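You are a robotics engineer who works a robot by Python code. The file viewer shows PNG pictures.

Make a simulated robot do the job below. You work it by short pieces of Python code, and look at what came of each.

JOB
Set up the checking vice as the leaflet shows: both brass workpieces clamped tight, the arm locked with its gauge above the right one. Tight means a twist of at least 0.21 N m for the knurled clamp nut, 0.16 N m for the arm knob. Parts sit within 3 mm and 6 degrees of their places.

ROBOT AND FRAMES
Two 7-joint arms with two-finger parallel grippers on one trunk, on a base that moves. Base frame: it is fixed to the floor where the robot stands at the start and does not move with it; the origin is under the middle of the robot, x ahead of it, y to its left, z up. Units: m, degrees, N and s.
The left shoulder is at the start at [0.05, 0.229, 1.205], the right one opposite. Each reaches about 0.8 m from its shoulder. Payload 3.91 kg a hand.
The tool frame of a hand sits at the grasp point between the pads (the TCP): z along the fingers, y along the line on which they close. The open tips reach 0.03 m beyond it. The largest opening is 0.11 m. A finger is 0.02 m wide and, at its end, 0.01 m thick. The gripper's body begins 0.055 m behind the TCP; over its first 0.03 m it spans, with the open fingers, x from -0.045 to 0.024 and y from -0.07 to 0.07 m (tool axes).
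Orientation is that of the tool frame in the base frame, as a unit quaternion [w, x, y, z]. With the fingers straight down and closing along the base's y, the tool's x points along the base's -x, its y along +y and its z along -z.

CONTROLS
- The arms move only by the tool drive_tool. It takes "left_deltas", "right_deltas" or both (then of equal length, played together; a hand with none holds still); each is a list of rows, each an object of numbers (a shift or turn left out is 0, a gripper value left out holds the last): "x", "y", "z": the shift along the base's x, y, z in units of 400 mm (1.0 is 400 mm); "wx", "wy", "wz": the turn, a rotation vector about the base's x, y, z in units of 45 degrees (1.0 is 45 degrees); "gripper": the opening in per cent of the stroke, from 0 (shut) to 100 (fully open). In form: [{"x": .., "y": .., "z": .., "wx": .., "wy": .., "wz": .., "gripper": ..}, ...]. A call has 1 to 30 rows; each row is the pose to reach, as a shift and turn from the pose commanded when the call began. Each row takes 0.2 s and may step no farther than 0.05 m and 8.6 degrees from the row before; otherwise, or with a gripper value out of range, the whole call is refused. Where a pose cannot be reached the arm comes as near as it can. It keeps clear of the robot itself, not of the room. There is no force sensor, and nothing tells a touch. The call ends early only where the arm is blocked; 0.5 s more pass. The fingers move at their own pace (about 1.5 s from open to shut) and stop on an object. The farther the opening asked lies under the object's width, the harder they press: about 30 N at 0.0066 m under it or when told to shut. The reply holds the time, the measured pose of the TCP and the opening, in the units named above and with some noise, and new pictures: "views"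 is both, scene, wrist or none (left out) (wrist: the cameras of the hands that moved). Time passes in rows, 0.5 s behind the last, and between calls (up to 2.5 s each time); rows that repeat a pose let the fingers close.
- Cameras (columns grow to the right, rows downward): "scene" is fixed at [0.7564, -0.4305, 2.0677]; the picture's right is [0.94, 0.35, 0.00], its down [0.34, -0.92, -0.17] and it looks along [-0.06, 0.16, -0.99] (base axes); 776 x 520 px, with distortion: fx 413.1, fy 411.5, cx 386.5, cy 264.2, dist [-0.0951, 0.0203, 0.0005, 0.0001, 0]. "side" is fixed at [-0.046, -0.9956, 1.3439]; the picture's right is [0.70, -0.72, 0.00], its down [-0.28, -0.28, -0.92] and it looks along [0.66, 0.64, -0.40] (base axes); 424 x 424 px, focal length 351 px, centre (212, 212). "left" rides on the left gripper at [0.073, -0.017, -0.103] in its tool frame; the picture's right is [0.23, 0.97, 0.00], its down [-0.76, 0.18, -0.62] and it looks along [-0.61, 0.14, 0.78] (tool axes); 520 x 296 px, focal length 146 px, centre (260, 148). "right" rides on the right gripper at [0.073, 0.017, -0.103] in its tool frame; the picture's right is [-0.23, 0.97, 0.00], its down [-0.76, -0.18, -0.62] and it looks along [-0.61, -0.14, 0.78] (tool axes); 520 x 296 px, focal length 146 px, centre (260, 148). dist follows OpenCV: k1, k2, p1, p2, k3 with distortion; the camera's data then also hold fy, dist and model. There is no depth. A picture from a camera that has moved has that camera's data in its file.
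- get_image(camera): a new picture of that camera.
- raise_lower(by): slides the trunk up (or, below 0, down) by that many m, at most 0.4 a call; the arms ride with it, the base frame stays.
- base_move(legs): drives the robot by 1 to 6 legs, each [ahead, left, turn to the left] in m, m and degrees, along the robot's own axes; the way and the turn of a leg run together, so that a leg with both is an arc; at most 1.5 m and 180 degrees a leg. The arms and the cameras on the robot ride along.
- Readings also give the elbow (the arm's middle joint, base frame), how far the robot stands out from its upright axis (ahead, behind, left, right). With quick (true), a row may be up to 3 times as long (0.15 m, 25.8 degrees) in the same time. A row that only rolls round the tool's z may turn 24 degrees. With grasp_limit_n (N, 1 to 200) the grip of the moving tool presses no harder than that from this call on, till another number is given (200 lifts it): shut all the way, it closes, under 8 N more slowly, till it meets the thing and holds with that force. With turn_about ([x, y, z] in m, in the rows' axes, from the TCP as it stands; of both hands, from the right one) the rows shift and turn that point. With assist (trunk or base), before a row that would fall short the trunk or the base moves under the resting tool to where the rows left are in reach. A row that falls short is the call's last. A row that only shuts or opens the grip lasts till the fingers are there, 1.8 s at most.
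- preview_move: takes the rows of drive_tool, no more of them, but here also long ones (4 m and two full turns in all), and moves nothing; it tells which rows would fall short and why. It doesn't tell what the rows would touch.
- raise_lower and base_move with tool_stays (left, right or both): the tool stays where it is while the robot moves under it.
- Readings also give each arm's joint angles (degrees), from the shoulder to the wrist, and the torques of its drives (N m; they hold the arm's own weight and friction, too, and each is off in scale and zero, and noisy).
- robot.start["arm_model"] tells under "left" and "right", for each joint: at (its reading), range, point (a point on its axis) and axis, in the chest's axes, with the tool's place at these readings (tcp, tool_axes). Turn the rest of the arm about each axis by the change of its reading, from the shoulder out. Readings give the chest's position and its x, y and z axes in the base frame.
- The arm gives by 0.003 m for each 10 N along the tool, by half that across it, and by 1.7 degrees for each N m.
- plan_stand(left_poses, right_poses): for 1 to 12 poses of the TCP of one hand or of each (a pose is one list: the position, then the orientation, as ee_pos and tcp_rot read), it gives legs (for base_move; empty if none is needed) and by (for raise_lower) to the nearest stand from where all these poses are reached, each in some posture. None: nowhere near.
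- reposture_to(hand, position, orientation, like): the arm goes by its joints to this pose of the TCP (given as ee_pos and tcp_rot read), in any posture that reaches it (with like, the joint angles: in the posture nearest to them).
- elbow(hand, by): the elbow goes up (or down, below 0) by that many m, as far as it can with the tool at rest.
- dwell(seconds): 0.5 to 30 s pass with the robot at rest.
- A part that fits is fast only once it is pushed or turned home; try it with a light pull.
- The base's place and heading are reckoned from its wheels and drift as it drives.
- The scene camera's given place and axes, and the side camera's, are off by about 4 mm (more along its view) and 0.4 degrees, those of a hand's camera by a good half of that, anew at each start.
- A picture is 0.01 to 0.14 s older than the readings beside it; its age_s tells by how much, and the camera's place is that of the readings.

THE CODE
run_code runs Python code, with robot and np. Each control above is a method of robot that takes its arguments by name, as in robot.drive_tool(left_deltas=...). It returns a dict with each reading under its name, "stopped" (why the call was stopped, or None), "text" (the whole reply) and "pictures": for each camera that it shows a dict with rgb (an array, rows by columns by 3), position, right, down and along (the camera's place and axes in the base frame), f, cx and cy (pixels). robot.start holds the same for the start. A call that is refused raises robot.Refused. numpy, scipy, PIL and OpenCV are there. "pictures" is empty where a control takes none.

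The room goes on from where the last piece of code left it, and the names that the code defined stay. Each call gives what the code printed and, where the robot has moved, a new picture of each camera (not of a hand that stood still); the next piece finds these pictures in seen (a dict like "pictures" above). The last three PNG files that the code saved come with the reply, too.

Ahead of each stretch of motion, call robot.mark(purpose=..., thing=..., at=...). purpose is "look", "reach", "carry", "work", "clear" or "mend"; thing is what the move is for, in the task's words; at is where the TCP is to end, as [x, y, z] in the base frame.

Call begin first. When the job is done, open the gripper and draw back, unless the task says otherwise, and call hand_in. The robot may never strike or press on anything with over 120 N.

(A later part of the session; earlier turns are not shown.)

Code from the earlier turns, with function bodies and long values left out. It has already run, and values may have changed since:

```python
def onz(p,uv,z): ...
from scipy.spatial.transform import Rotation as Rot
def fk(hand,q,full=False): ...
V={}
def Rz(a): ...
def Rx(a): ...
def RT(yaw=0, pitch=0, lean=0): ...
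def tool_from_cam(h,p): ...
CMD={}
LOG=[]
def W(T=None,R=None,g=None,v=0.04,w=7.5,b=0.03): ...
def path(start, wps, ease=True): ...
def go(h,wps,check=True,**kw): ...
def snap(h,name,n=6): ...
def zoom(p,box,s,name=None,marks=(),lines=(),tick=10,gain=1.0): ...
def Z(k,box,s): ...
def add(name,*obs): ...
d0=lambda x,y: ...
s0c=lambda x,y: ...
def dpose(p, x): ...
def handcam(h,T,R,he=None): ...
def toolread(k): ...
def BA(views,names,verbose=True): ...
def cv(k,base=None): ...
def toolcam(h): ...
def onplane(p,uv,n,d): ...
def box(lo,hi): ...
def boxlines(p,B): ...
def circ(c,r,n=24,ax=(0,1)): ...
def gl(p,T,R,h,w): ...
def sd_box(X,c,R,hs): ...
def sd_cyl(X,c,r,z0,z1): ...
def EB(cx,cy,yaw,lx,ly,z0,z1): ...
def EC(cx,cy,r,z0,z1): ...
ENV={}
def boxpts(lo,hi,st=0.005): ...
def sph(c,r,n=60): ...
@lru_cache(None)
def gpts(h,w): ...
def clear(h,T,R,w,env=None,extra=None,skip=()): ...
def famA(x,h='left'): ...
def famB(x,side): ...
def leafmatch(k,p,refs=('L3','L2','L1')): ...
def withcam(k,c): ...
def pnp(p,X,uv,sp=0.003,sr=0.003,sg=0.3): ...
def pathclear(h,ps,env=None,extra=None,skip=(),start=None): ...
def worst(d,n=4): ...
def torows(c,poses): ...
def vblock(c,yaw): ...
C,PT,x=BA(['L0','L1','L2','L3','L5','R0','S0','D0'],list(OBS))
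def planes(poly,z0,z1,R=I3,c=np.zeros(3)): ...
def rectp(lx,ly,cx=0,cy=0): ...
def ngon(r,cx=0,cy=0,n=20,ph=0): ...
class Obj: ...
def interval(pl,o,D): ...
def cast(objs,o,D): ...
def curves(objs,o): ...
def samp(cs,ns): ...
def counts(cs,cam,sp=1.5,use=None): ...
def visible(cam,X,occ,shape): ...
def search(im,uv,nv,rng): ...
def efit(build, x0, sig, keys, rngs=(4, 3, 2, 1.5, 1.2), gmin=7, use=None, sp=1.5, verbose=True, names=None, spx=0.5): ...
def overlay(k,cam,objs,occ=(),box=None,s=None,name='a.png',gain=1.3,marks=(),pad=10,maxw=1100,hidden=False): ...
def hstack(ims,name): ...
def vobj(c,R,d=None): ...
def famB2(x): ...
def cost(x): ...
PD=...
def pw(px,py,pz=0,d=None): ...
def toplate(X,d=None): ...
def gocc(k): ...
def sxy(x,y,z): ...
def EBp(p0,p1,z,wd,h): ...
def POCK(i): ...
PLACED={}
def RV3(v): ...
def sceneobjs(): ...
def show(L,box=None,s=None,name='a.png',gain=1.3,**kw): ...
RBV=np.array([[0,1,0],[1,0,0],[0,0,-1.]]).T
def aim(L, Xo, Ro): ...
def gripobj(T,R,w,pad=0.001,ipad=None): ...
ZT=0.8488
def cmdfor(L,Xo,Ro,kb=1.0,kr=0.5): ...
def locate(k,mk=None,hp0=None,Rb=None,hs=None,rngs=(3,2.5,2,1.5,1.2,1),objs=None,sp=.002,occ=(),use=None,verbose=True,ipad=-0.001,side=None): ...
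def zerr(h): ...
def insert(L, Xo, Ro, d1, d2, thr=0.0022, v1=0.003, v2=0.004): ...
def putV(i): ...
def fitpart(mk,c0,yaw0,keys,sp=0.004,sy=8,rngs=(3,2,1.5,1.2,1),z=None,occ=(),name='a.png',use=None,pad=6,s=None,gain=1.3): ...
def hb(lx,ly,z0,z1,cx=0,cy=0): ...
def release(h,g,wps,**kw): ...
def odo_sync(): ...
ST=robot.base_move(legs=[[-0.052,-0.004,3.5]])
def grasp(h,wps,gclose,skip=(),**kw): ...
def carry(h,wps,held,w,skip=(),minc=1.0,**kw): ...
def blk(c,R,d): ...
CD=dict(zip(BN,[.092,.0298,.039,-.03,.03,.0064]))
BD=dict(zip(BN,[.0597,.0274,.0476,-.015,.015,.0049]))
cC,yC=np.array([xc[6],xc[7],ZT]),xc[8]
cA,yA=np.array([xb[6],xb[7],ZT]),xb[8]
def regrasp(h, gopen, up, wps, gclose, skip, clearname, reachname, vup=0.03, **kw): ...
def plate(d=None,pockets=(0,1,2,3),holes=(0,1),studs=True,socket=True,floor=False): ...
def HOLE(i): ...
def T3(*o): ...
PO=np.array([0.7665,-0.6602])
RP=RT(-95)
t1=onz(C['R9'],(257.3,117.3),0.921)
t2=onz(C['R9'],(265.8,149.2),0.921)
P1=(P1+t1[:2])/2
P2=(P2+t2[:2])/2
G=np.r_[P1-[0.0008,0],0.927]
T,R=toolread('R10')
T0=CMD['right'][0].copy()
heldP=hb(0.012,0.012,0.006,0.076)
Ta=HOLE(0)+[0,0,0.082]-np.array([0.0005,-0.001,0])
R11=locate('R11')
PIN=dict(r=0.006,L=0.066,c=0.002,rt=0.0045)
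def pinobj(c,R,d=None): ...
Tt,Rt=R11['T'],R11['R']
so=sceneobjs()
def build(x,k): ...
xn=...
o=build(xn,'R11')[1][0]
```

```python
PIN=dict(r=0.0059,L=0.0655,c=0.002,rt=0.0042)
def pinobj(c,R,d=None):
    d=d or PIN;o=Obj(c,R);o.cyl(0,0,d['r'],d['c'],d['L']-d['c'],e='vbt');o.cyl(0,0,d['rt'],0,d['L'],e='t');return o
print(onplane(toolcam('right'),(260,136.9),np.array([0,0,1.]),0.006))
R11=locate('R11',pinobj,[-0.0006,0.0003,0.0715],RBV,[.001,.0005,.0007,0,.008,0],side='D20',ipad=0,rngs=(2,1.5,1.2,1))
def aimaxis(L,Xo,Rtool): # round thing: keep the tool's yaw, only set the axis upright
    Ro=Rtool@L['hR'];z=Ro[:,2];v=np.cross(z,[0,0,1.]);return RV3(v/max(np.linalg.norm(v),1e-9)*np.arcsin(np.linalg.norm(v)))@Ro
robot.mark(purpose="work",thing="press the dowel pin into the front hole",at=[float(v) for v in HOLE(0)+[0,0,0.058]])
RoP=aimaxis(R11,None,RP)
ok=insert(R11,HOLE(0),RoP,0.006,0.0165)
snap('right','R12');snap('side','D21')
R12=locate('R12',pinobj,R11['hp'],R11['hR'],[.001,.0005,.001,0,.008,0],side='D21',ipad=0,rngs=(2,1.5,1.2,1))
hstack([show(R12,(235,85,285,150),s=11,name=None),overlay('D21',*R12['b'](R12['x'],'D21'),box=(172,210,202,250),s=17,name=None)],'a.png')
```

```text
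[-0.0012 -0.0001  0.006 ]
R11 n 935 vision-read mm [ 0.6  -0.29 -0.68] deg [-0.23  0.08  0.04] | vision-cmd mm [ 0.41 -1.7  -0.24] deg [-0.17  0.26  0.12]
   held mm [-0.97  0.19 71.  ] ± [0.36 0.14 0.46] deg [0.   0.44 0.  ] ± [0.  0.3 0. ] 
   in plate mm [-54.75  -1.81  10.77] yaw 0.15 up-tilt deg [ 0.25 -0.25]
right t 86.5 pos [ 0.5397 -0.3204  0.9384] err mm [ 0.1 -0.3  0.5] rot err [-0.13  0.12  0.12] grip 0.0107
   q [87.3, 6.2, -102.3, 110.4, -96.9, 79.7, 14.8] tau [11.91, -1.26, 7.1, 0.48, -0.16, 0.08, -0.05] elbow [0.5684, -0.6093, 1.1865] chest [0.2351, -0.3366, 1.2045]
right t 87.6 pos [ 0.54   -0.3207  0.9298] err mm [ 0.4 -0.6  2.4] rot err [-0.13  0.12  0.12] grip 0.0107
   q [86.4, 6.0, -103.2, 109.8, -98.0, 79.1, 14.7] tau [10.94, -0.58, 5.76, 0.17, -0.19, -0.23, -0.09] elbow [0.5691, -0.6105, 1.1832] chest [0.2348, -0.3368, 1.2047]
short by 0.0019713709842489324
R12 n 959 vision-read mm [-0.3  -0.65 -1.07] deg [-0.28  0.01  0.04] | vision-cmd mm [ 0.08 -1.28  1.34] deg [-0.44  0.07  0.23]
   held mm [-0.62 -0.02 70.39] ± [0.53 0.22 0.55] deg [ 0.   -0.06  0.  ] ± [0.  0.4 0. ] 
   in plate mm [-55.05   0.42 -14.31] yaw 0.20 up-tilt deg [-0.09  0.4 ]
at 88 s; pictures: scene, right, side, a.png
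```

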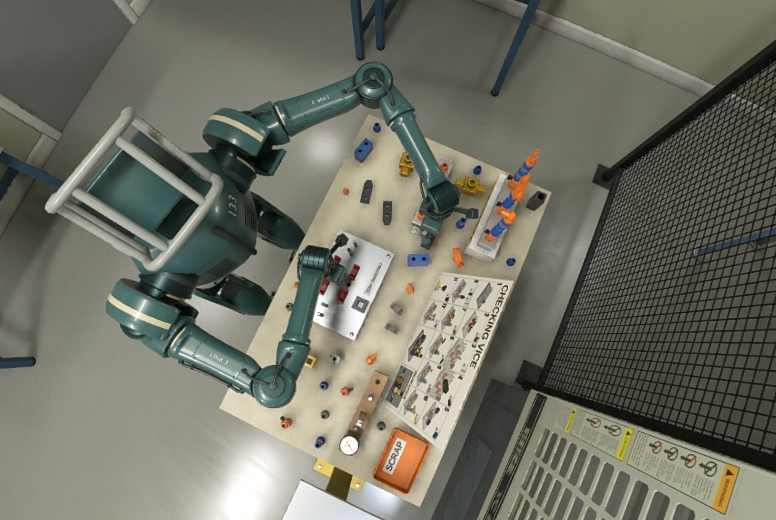

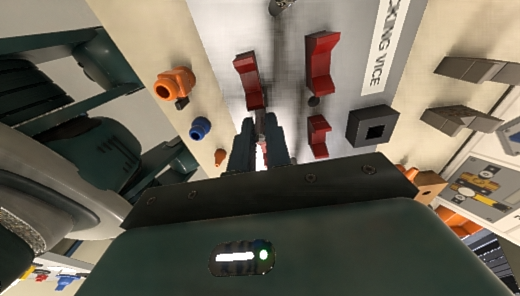

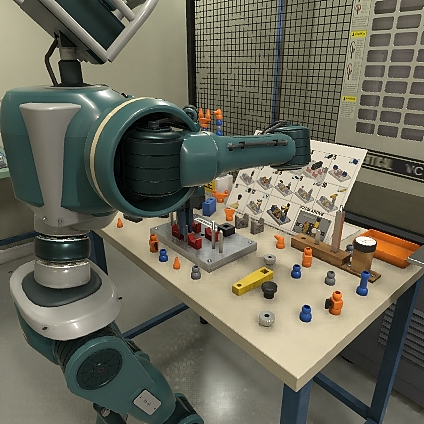

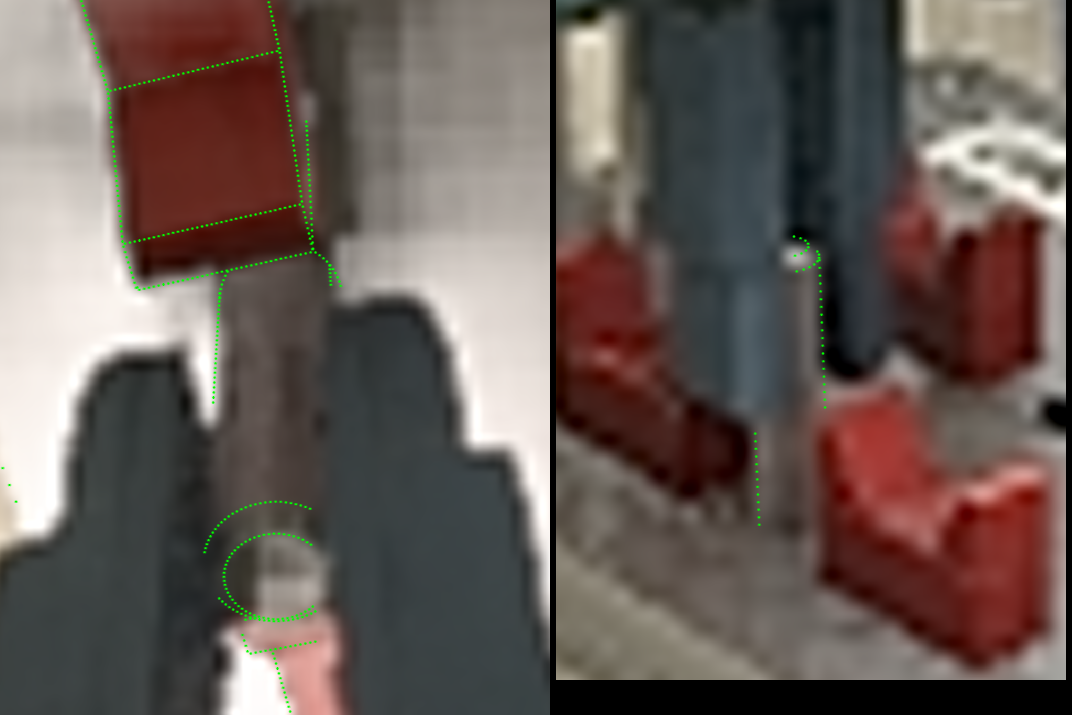

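```python
def putP(i):
    o=Obj(HOLE(i)-[0,0,0.014]);o.cyl(0,0,0.0059,0,0.0635,e='v');PLACED['pin%d'%i]=o;c=HOLE(i);ENV['ppin%d'%i]=EC(c[0],c[1],0.006,PD['z'],PD['z']+0.052)
putP(0)
RP2=Rz(-5)@Rx(-4)@RT(-90);G=np.r_[P2+[-0.0003,0.0008],0.9275]
r=regrasp('right',24,0.075,[W([0.66,-0.42,1.012],v=0.045),W(G+[-0.012,0.02,0.085],RP2,v=0.045,b=0.02),W(G+[0,0.003,0.04],v=0.02,b=0.008),W(G+[0,0.0005,0.014],v=0.012,b=0.003),W(G,v=0.006)],0,('ppin0','plate','pin2','holder'),"dowel pin in the front hole","dowel pin (second)")
snap('right','R13');T,R=toolread('R13');C['R13']=handcam('right',T,R)
hp2=R.T@(np.r_[P2,0.921-0.0655]-T);hR2=R.T@RoP;print(hp2)
overlay('R13',C['R13'],[pinobj(T+R@hp2,R@hR2)],[gripobj(T,R,0.012,0.0005,0),Obj([0,0,0]).prism(rectp(2,2),ZT,0.8795,e='')],box=(215,70,305,175),s=7);
```

```text
19 [('post', 6.7, 18), ('V0', 6.8, 0), ('poststub', 10.9, 18), ('V2', 12.0, 0), ('valveR1', 26.2, 18)] every row is in reach
right t 93.6 pos [ 0.7718 -0.6054  0.9284] err mm [ 1.3 -0.5  0.9] rot err [ 0.18 -0.11 -0.19] grip 0.0106
   q [86.4, 32.4, -100.3, 72.4, -92.2, 79.9, -49.4] tau [16.21, -0.68, 7.01, -0.53, -0.16, 0.04, -0.04] elbow [0.5189, -0.7435, 1.1828] chest [0.2341, -0.3377, 1.203]
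[ 0.0043 -0.0011  0.0728]
at 94 s; pictures: scene, right, side, a.png
```

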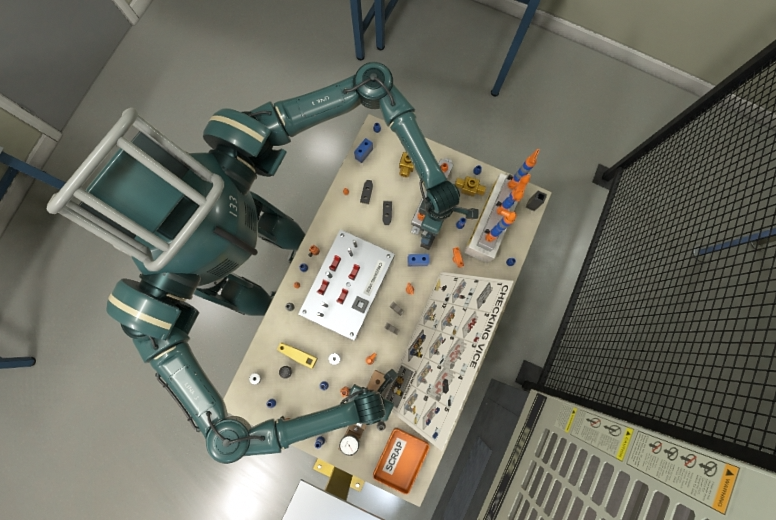

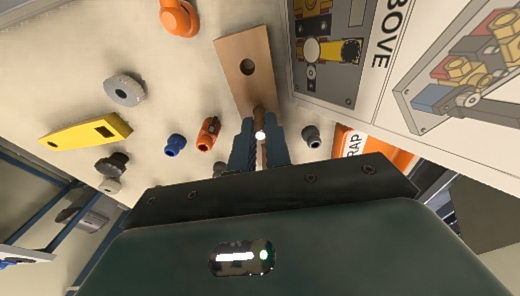

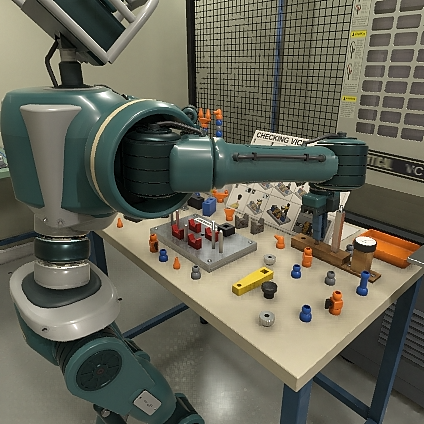

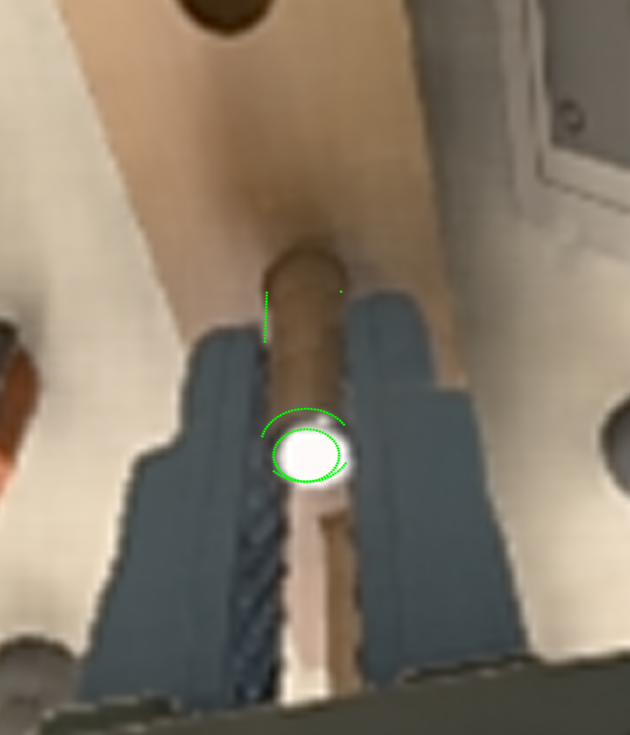

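```python
del ENV['pin2'];T0=CMD['right'][0].copy();hp2[1]=0;hp2[2]-=0.0007;heldP=hb(0.014,0.012,0.006,0.072,cx=0.003)
Ta=HOLE(1)+[0,0,0.006]-RP2@hp2-np.array([0.0003,-0.0013,0])
robot.mark(purpose="carry",thing="dowel pin to the rear hole",at=[float(v) for v in HOLE(1)+[0,0,0.058]])
carry('right',[W(T0+[0,0,0.033],v=0.012,b=0.003),W(T0+[0,0.004,0.075],v=0.025,b=0.02),W([0.68,-0.42,1.012],v=0.045),W(Ta+[0.006,-0.002,0.045],v=0.04,b=0.02),W(Ta+[0,0,0.012],v=0.02,b=0.004),W(Ta,v=0.006)],heldP,0.012,skip=('holder',))
snap('right','R14');snap('side','D22')
R14=locate('R14',pinobj,hp2,hR2,[.0015,.0005,.0007,0,.012,0],side='D22',ipad=0,rngs=(2.5,2,1.5,1.2,1));print('target',toplate(HOLE(1))*1e3)
hstack([show(R14,(235,75,285,150),s=10,name=None),overlay('D22',*R14['b'](R14['x'],'D22'),box=(186,205,218,245),s=18,name=None)],'a.png')
```

```text
17 [('plate', 5.6, 16), ('post', 7.2, 0), ('V1', 9.3, 16), ('V3', 10.4, 13), ('poststub', 10.9, 0)] every row is in reach
right t 97.3 pos [ 0.598  -0.3281  0.9512] err mm [-1.6 -1.6  0.3] rot err [ 0.26 -0.19 -0.18] grip 0.0106
   q [89.3, 5.5, -100.3, 99.0, -92.2, 83.7, 3.6] tau [12.76, -1.1, 7.56, -0.08, -0.13, 0.09, -0.05] elbow [0.5703, -0.6093, 1.1968] chest [0.2353, -0.3367, 1.2036]
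R14 n 930 vision-read mm [ 0.22  0.51 -0.42] deg [-0.01 -0.1   0.19] | vision-cmd mm [-1.41 -1.05 -0.08] deg [ 0.18 -0.24  0.1 ]
   held mm [ 4.68  0.05 71.53] ± [0.36 0.13 0.5 ] deg [0.  0.4 0. ] ± [0.   0.35 0.  ] 
   in plate mm [4.   0.84 6.43] yaw 0.21 up-tilt deg [-0.12 -0.34]
target [5.4 0.1 0. ]
at 97 s; pictures: scene, right, side, a.png
```

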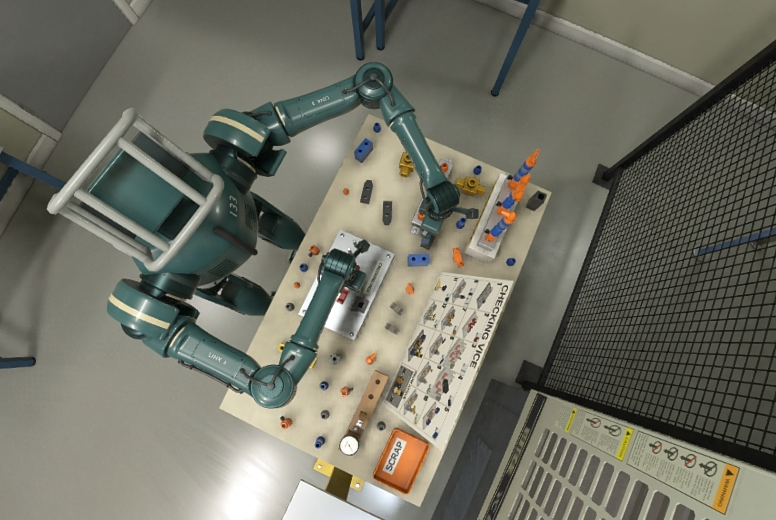

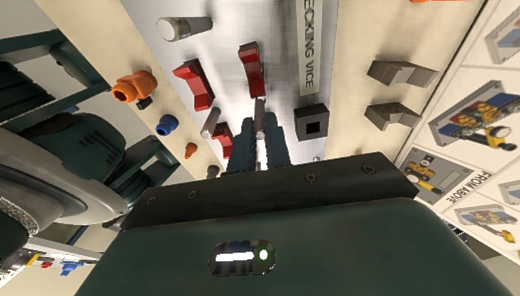

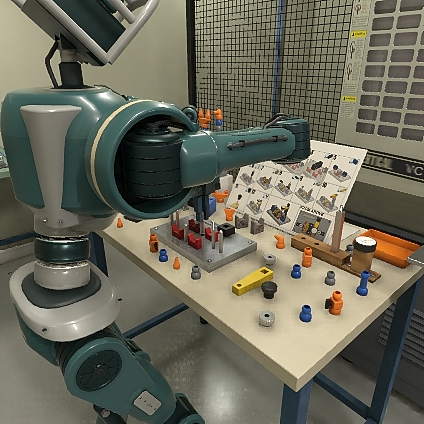

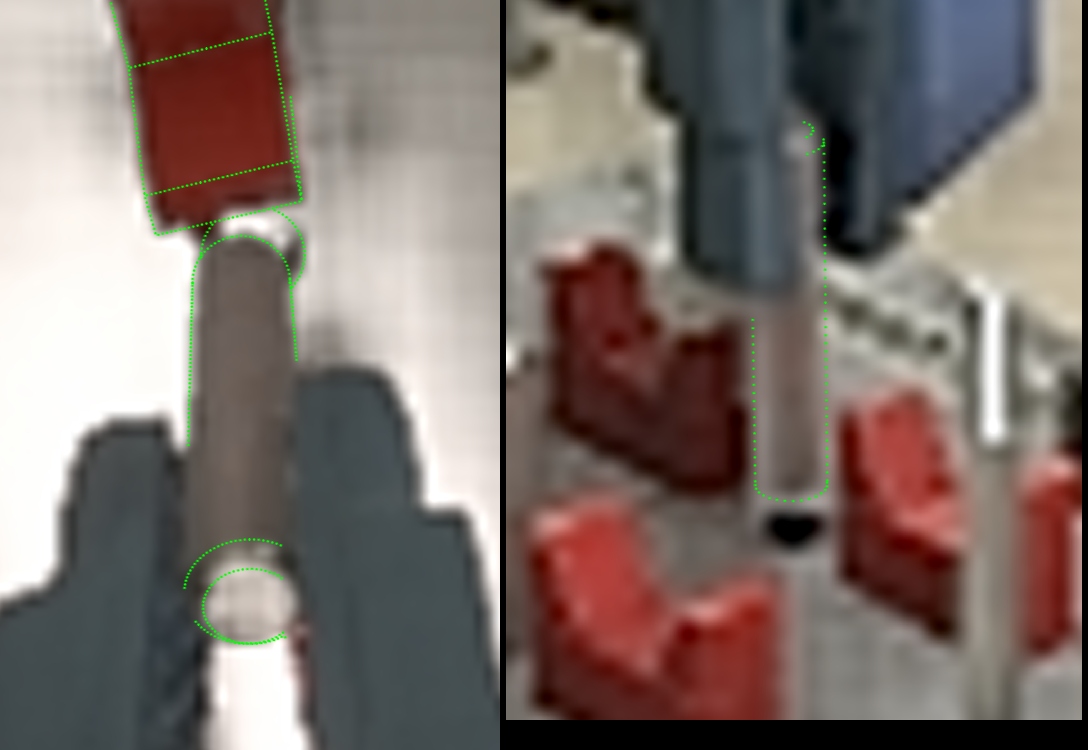

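```python
BIAS={'right':np.array([0.0003,-0.0012,0.0]),'left':np.array([0.0006,-0.0006,0.0005])}
def cmdfor(L,Xo,Ro,kb=0.6,kr=0.4):
    Ta,Ra=aim(L,Xo,Ro);k=L['k']
    dT=L['T']-V[k]['Tc'];dR=Rot.from_matrix(L['R']@V[k]['Rc'].T).as_rotvec()
    return Ta-kb*dT-(1-kb)*BIAS[L['h']],RV3(-kr*dR)@Ra
robot.mark(purpose="work",thing="press the dowel pin into the rear hole",at=[float(v) for v in HOLE(1)+[0,0,0.058]])
RoP2=aimaxis(R14,None,RP2)
ok=insert(R14,HOLE(1),RoP2,0.006,0.0165)
snap('right','R15');snap('side','D23')
R15=locate('R15',pinobj,R14['hp'],R14['hR'],[.001,.0005,.0005,0,.008,0],side='D23',ipad=0,rngs=(2,1.5,1.2,1))
```

```text
right t 99.0 pos [ 0.5995 -0.3268  0.9444] err mm [-1.   0.1  6. ] rot err [-0.33 -0.16  0.1 ] grip 0.0106
   q [88.6, 4.8, -101.2, 97.8, -92.9, 83.5, 3.0] tau [10.07, -0.17, 5.58, -0.63, -0.52, -0.79, -0.04] elbow [0.5736, -0.6072, 1.1894] chest [0.2344, -0.3367, 1.202]
NOT ENTERED, short by 0.005666876606490345
R15 n 979 vision-read mm [ 0.59 -1.05 -2.14] deg [ 0.01 -0.09  0.12] | vision-cmd mm [-0.37 -0.92  3.87] deg [-0.31 -0.23  0.24]
   held mm [ 4.8  -0.04 71.55] ± [0.4  0.13 0.4 ] deg [0.   0.03 0.  ] ± [0.   0.36 0.  ] 
   in plate mm [ 5.85 -0.03 -2.1 ] yaw 0.31 up-tilt deg [-0.16  0.34]
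at 99 s; pictures: scene, right, side
```

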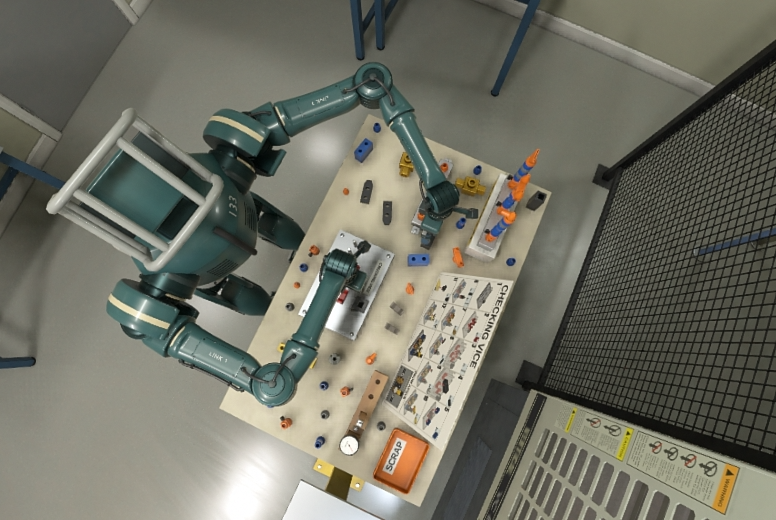

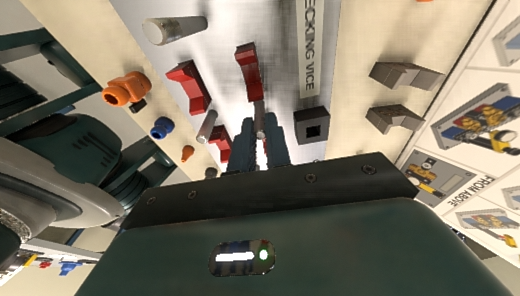

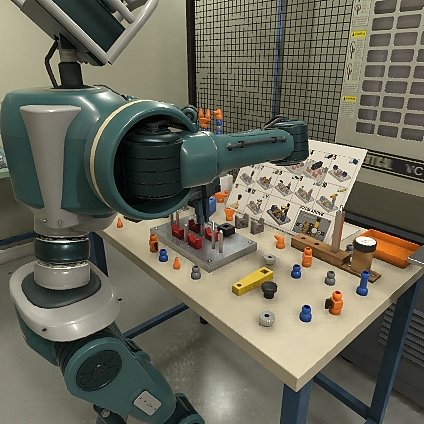

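```python
print(tool_from_cam('right',V['R15'])[0]-np.array(V['R15']['rd']['right_ee_pos']),tool_from_cam('right',V['R14'])[0]-np.array(V['R14']['rd']['right_ee_pos']))
hstack([show(R15,(240,85,280,150),s=11,name=None),zoom(V['R15'],(240,85,280,150),11,gain=1.6),overlay('D23',*R15['b'](R15['x'],'D23'),box=(190,208,214,245),s=18,name=None),zoom(V['D23'],(190,208,214,245),18,gain=1.5)],'a.png')
```

```text
[ 0.0005 -0.0007  0.0018] [0.0009 0.0014 0.0038]
at 99 s; pictures: a.png
```

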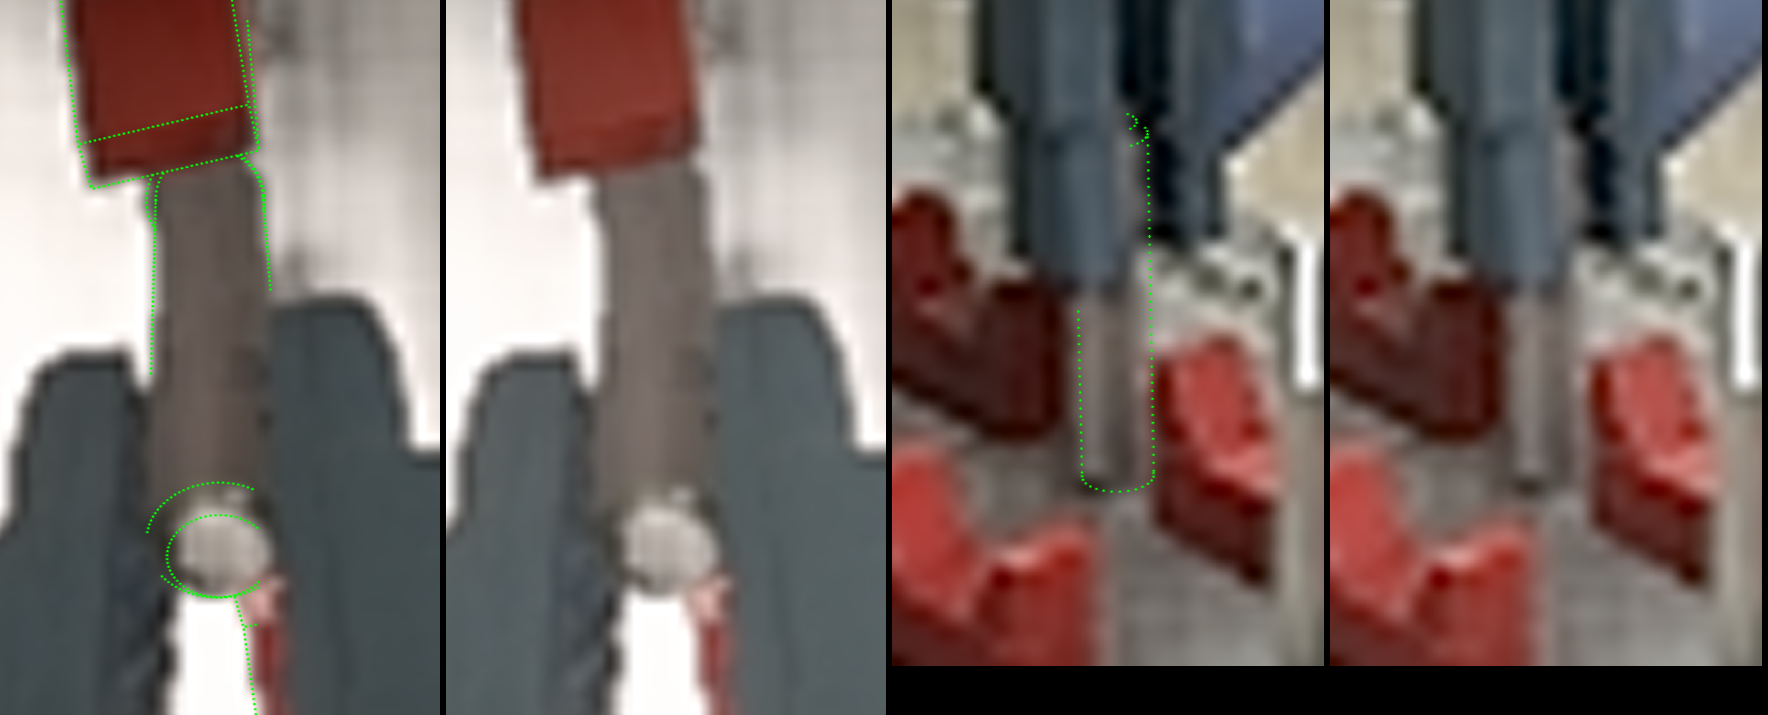

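```python
snap('right','R16');snap('side','D24')
R16=locate('R16',pinobj,R14['hp'],R14['hR'],[.001,.0005,.0005,0,.008,0],side='D24',ipad=0,rngs=(3,2,1.5,1.2,1),sp=.004)
print(np.abs(V['R16']['rgbf']-V['R15']['rgbf']).mean(),V['R16']['position']-V['R15']['position'])
for r_,c_ in LOG[-8:]: print(r_['clock'],r_['right_ee_pos'],np.round((np.array(r_['right_ee_pos'])-c_['right'][0])*1e3,1),r_['right_joint torques'])
```

```text
R16 n 976 vision-read mm [ 0.59 -1.07 -2.15] deg [ 0.01 -0.1   0.13] | vision-cmd mm [-0.37 -0.94  3.86] deg [-0.31 -0.23  0.24]
   held mm [ 4.79 -0.04 71.55] ± [0.4  0.13 0.4 ] deg [0.   0.03 0.  ] ± [0.   0.36 0.  ] 
   in plate mm [ 5.85 -0.06 -2.12] yaw 0.31 up-tilt deg [-0.17  0.34]
2.5509589 [0. 0. 0.]
80.7 [0.7743, -0.5594, 0.9276] [0.3 0.9 0.6] [16.07, -0.4, 6.54, -0.24, -0.08, 0.07, 0.01]
84.8 [0.5394, -0.3237, 0.9551] [-0.2 -1.4  0.4] [11.65, -0.96, 7.07, 0.38, -0.14, 0.07, -0.03]
86.5 [0.5397, -0.3204, 0.9384] [ 0.1 -0.3  0.5] [11.91, -1.26, 7.1, 0.48, -0.16, 0.08, -0.05]
87.6 [0.54, -0.3207, 0.9298] [ 0.4 -0.6  2.4] [10.94, -0.58, 5.76, 0.17, -0.19, -0.23, -0.09]
89.3 [0.5528, -0.3311, 1.0025] [ 1.4 -1.3 -0. ] [11.67, -0.59, 6.9, -0.34, -0.18, 0.13, -0.01]
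93.6 [0.7718, -0.6054, 0.9284] [ 1.3 -0.5  0.9] [16.21, -0.68, 7.01, -0.53, -0.16, 0.04, -0.04]
97.3 [0.598, -0.3281, 0.9512] [-1.6 -1.6  0.3] [12.76, -1.1, 7.56, -0.08, -0.13, 0.09, -0.05]
99.0 [0.5995, -0.3268, 0.9444] [-1.   0.1  6. ] [10.07, -0.17, 5.58, -0.63, -0.52, -0.79, -0.04]
at 99 s; pictures: none, as the robot has not moved
```

```python
def jac(h,rd,Xw):
    T,R,pts,axs=fk(h,rd[h+'_joint angles'],True);Cm=np.array(rd['chest axes']).T;cp=np.array(rd['chest position'])
    pts=pts@Cm.T+cp;axs=axs@Cm.T;Xw=(Cm@T+cp)+(Xw-np.array(rd[h+'_ee_pos']))
    return np.cross(axs,Xw-pts),axs
def force(h,rd,rd0,Xw):
    Jv,_=jac(h,rd,Xw);dt=np.array(rd[h+'_joint torques'])-np.array(rd0[h+'_joint torques']);s=np.array([.7,.6,.5,.5,.1,.1,.05])
    F=np.linalg.lstsq(-Jv/s[:,None],dt/s,rcond=None)[0];return F,np.round(dt+Jv@F,2)
print('now',force('right',LOG[-1][0],LOG[-2][0],HOLE(1)))
print('pin1 seated',force('right',LOG[-5][0],LOG[-7][0],HOLE(0)-[0,0,0.014]))
```

```text
now (array([-1.7347, -2.5113, 10.0405]), array([-0.03,  1.31,  0.1 ,  0.01,  0.04, -0.04,  0.01]))
pin1 seated (array([-0.1093, -0.9708,  4.8756]), array([ 0.52,  0.56, -0.19,  0.  ,  0.02, -0.03, -0.06]))
at 99 s; pictures: none, as the robot has not moved
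```

```python
robot.mark(purpose="mend",thing="centre the dowel pin on the rear hole",at=[float(v) for v in HOLE(1)+[0,0,0.066]])
T0=CMD['right'][0].copy();d=np.array([-0.0005,-0.0009,0]);rdref=LOG[-2][0]
go('right',[W(T0+d*0.6+[0,0,0.004],v=0.003,b=0),W(T0+d+[0,0,0.0035],v=0.003,b=0),W(T0+d,v=0.002)],check=False)
print(force('right',ST,rdref,HOLE(1)))
if zerr('right')<0.0022:
    robot.mark(purpose="work",thing="press the dowel pin into the rear hole",at=[float(v) for v in HOLE(1)+[0,0,0.058]])
    go('right',[W(T0+d-[0,0,0.0107],v=0.004)],check=False);print(force('right',ST,rdref,HOLE(1)))
snap('right','R16');snap('side','D24')
R16=locate('R16',pinobj,R14['hp'],R14['hR'],[.001,.0005,.0005,0,.008,0],side='D24',ipad=0,rngs=(3,2,1.5,1.2,1),sp=.003)
```

```text
right t 100.3 pos [ 0.5996 -0.3294  0.9398] err mm [-0.4 -1.6  1.4] rot err [-0.   -0.18  0.02] grip 0.0106
   q [88.2, 5.3, -101.5, 98.2, -93.3, 82.9, 3.1] tau [13.21, -0.53, 7.29, 0.22, -0.19, 0.0, 0.03] elbow [0.5718, -0.6096, 1.1891] chest [0.2347, -0.3358, 1.2033]
(array([-0.2919, -0.1995,  0.4019]), array([ 0.49,  0.57, -0.23,  0.39,  0.01, -0.03,  0.08]))
right t 101.3 pos [ 0.6002 -0.3282  0.9326] err mm [ 0.2 -0.4  4.9] rot err [0.09 0.07 0.17] grip 0.0106
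   q [87.3, 5.0, -102.3, 97.5, -94.1, 82.2, 2.9] tau [11.68, -1.06, 6.53, -0.79, -0.58, -0.24, -0.06] elbow [0.569, -0.6052, 1.1841] chest [0.2342, -0.3359, 1.2035]
(array([-1.826 , -0.9881,  5.0412]), array([-0.08, -0.11,  0.03, -0.06, -0.  ,  0.01, -0.02]))
R16 n 1014 vision-read mm [-0.38 -0.59 -3.13] deg [-0.01 -0.09  0.08] | vision-cmd mm [-0.15 -0.96  1.78] deg [ 0.05 -0.04  0.23]
   held mm [ 4.71 -0.06 71.54] ± [0.47 0.16 0.43] deg [0.   0.09 0.  ] ± [0.  0.4 0. ] 
   in plate mm [  5.37  -0.65 -14.88] yaw 0.30 up-tilt deg [ 0.05 -0.06]
at 101 s; pictures: scene, right, side
```

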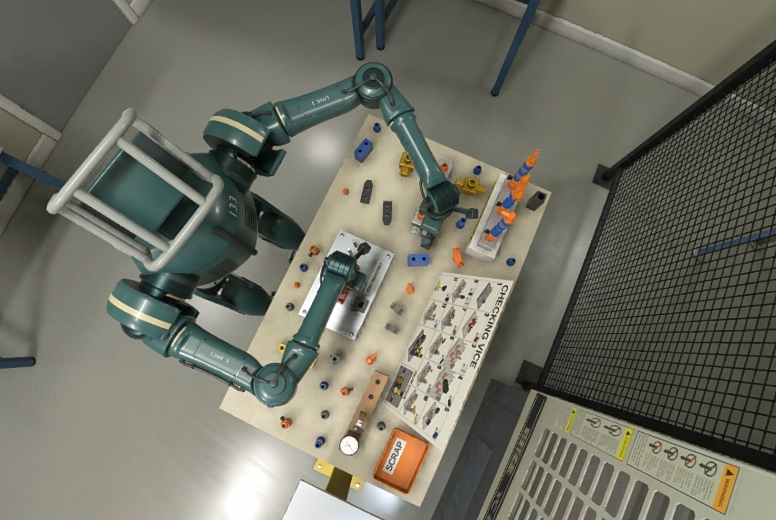

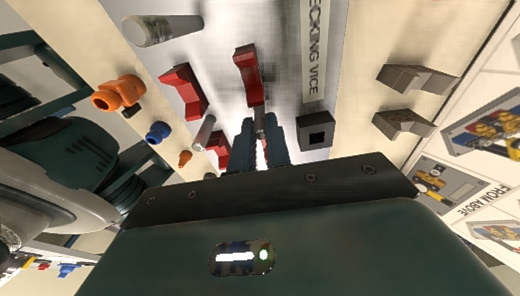

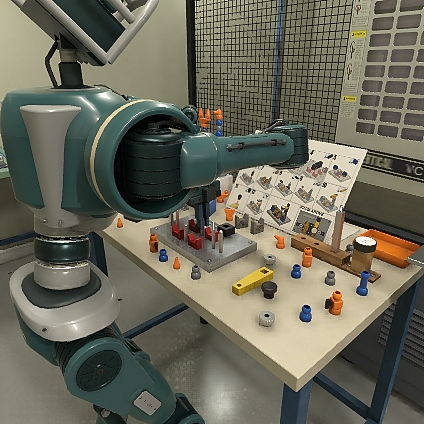

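```python
putP(1)
T0=CMD['right'][0].copy();wait=np.r_[PO,1.065]+[-0.002,0.003,0]
robot.mark(purpose="clear",thing="dowel pin in the rear hole",at=[float(v) for v in wait])
wp=[W(T0+[0,0,0.03],v=0.018),W(T0+[0.005,0,0.09],v=0.03,b=0.025),W([0.70,-0.52,1.07],RP,v=0.047,g=30),W(wait,v=0.04,g=32)]
st=[T0,CMD['right'][1],24];print(pathclear('right',path(st,wp),start=st,skip=('ppin1','plate')))
release('right',24,wp);snap('right','R17')
C['L16']=handcam('left',*toolread('L16'))
mkC=lambda c,R:blk(c,R,CD)
c_,y_=fitpart(mkC,cC,yC,['L16'],name=None)
print(cC,yC)
overlay('L16',C['L16'],[mkC(cC,yC),blk(cA,yA,BD)],gocc('L16'),box=(180,40,380,160),s=6);
```

```text
[('V3', 7.8, 0), ('V1', 10.2, 0), ('socket', 19.2, 0), ('poststub', 25.1, 13), ('ppin0', 26.5, 0)]
right t 105.5 pos [ 0.7615 -0.6596  1.0641] err mm [-3.  -2.4 -0.9] rot err [ 0.07 -0.25  0.13] grip 0.0358
   q [96.6, 41.7, -91.5, 74.8, -86.0, 93.8, -57.2] tau [15.09, -0.88, 7.34, -1.02, -0.21, 0.11, -0.05] elbow [0.4893, -0.7847, 1.2305] chest [0.2342, -0.3383, 1.2044]
fit {'L16': (275, 0.17)}
  x 0.77713±7.4e-05, y -0.097109±0.0001, yaw 85.289±0.14
[ 0.7785 -0.0987  0.8488] 85.48052219565254
at 106 s; pictures: scene, right, side, a.png
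```

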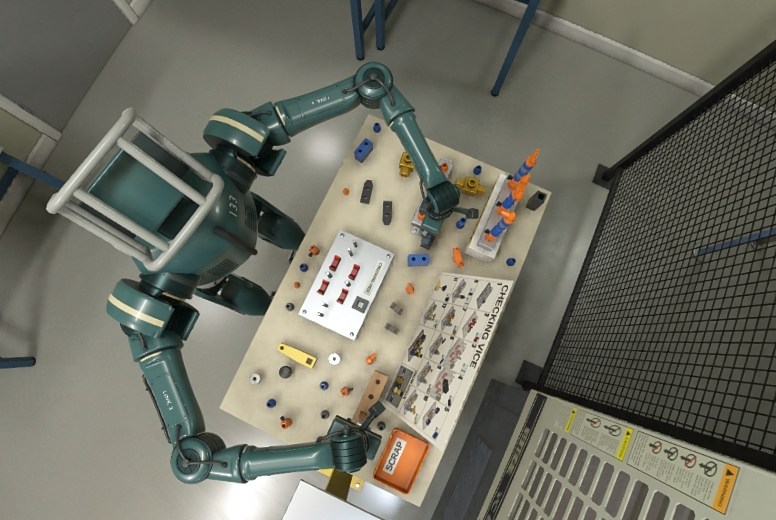

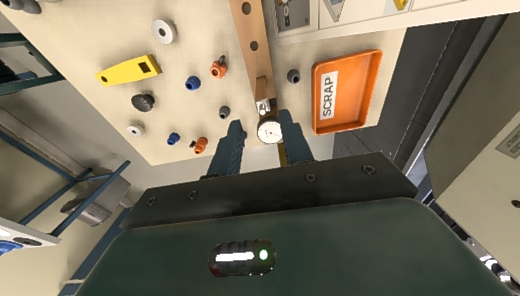

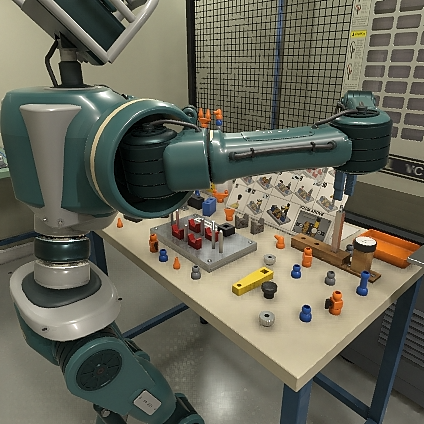

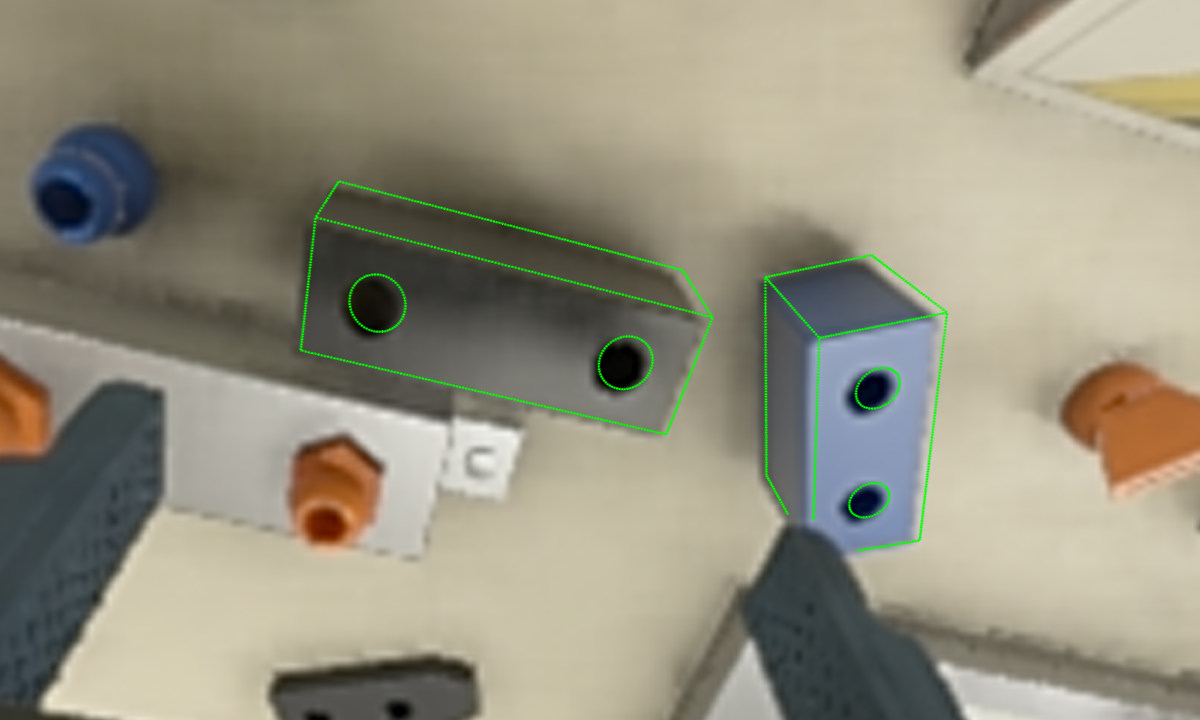

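```python
ENV['manif']=EB(0.7415,0.0196,-95,0.222,0.042,ZT,ZT+0.036)
for i,yy in enumerate((-0.062,0.023,0.108)): ENV['mn%d'%i]=EC(0.7345+(yy+0.062)*0.084,yy,0.014,ZT,ZT+0.062)
G=np.array([0.7779,-0.0981,0.8975]);RC=RT(yC+90)
robot.mark(purpose="reach",thing="black centre block",at=[float(v) for v in G])
r=grasp('left',[W(G+[0,0,0.035],RC,v=0.022,b=0.01),W(G+[0,0,0.01],v=0.012,b=0.002),W(G,v=0.006)],70,skip=('centre',))
snap('left','L17');L17=locate('L17',mkC,[0,0,ST['left_ee_pos'][2]-ZT],RBV,[.003,.001,.001,.005,.005,.02],objs=[],sp=1e-6)
show(L17,(180,70,350,175),7);
```

```text
8 [('blueA', 4.7, 7), ('manif', 15.0, 4), ('cupM', 21.8, 7), ('hand0', 24.9, 5), ('mn0', 26.5, 2)] every row is in reach
left t 108.2 pos [ 0.7796 -0.0974  0.8975] err mm [1.7 0.7 0. ] rot err [-0.01 -0.23 -0.07] grip 0.092
   q [88.6, 45.8, -109.5, 82.1, -88.3, 69.4, 36.9] tau [13.69, -0.25, 5.3, -0.16, -0.3, 0.15, -0.03] elbow [0.5526, 0.0697, 1.1899] chest [0.2342, -0.3368, 1.2021]
L17 n 276 vision-read mm [ 0. -0.  0.] deg [-0. -0. -0.] | vision-cmd mm [1.7 0.7 0. ] deg [ 0.02 -0.25 -0.19]
   held mm [-1.43 -0.3  47.99] ± [0.13 0.13 0.21] deg [ 0.09  0.07 -0.16] ± [0.22 0.16 0.15] 
   in plate mm [162.97 246.43 -23.15] yaw -89.52 up-tilt deg [-0.31 -0.13]
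at 108 s; pictures: scene, left, side, a.png
```

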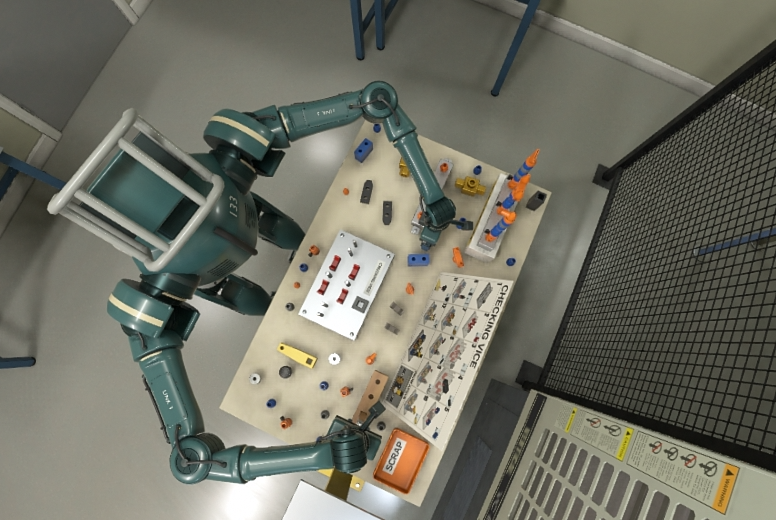

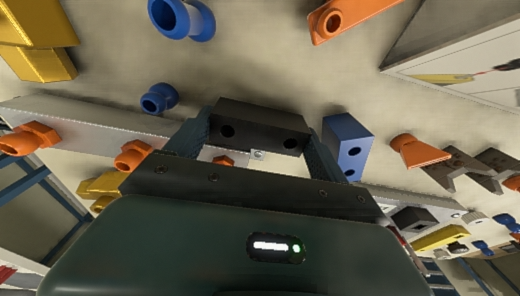

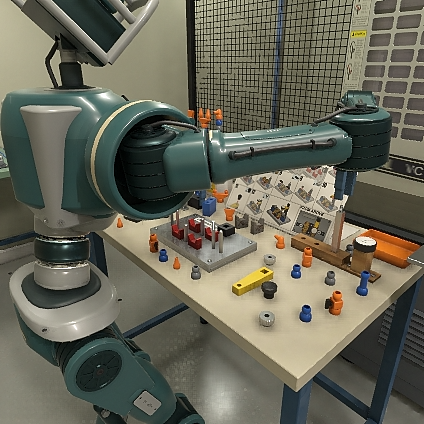

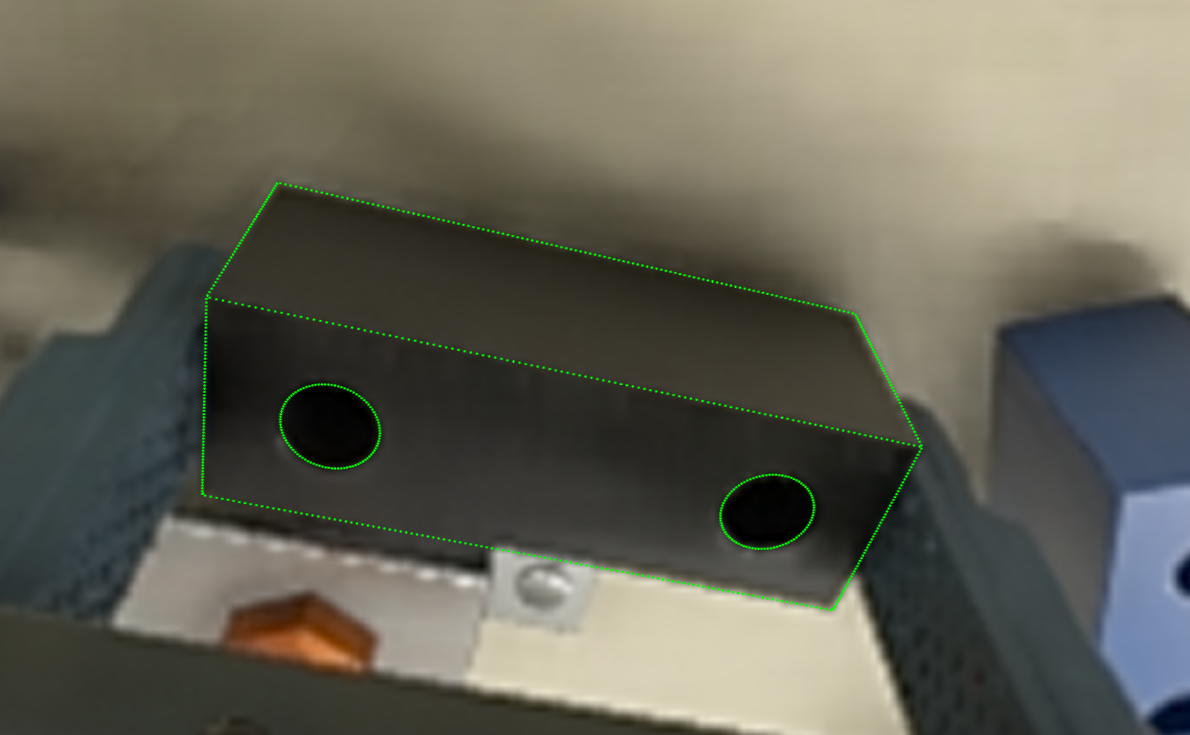

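```python
del ENV['centre'];T0=CMD['left'][0].copy();heldC=hb(0.03,0.092,0.009,0.0485,cx=-0.0014)
RoC=Rz(PD['yaw']+180);CEN=pw(PD['wl'],0.0001)
Ta,Ra=aim(L17,CEN+[0,0,0.0515+0.018]+Rz(PD['yaw'])@[0,0.026,0],RoC);print(Ra[:,0])
robot.mark(purpose="carry",thing="black centre block onto the pins",at=[float(v) for v in CEN+[0,0,0.048]])
carry('left',[W(T0+[0,0,0.05],v=0.022,b=0.02),W([0.74,-0.15,1.02],RT(155),v=0.04,w=8.2),W([0.64,-0.275,1.025],RT(100),v=0.04,w=8.2),W(Ta+[0,0,0.012],Ra,v=0.03,b=0.01),W(Ta,v=0.008)],heldC,0.092)
snap('left','L18');snap('side','D25');snap('scene','S18')
L18=locate('L18',mkC,L17['hp'],L17['hR'],[.001,.001,.0007,.005,.008,.01],side='D25',use=None)
show(L18,(170,20,350,175),6);
```

```text
[-0.0905 -0.9959 -0.0012]
17 [('manif', 8.4, 2), ('blueA', 11.2, 0), ('mn0', 11.9, 3), ('ppin1', 17.6, 16), ('ppin0', 17.8, 16)] every row is in reach
left t 112.1 pos [ 0.5719 -0.3019  0.9895] err mm [ 0.  -0.4 -0.6] rot err [-0.32 -0.16 -0.08] grip 0.092
   q [97.0, 28.9, -102.4, 123.0, -89.8, 79.1, 3.5] tau [13.65, -0.4, 7.29, 0.71, 0.02, -0.17, 0.0] elbow [0.5954, -0.0102, 1.2367] chest [0.2343, -0.3383, 1.2064]
L18 n 1019 vision-read mm [-0.32 -1.52  1.03] deg [-0.11  0.13 -0.02] | vision-cmd mm [-0.31 -1.95  0.39] deg [-0.39 -0.06 -0.14]
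   held mm [-1.44 -0.32 47.55] ± [0.11 0.11 0.16] deg [ 0.05 -0.86  0.09] ± [0.2  0.15 0.15] 
   in plate mm [-24.64  23.82  70.32] yaw 179.77 up-tilt deg [-0.15 -0.47]
at 112 s; pictures: scene, left, side, a.png
```

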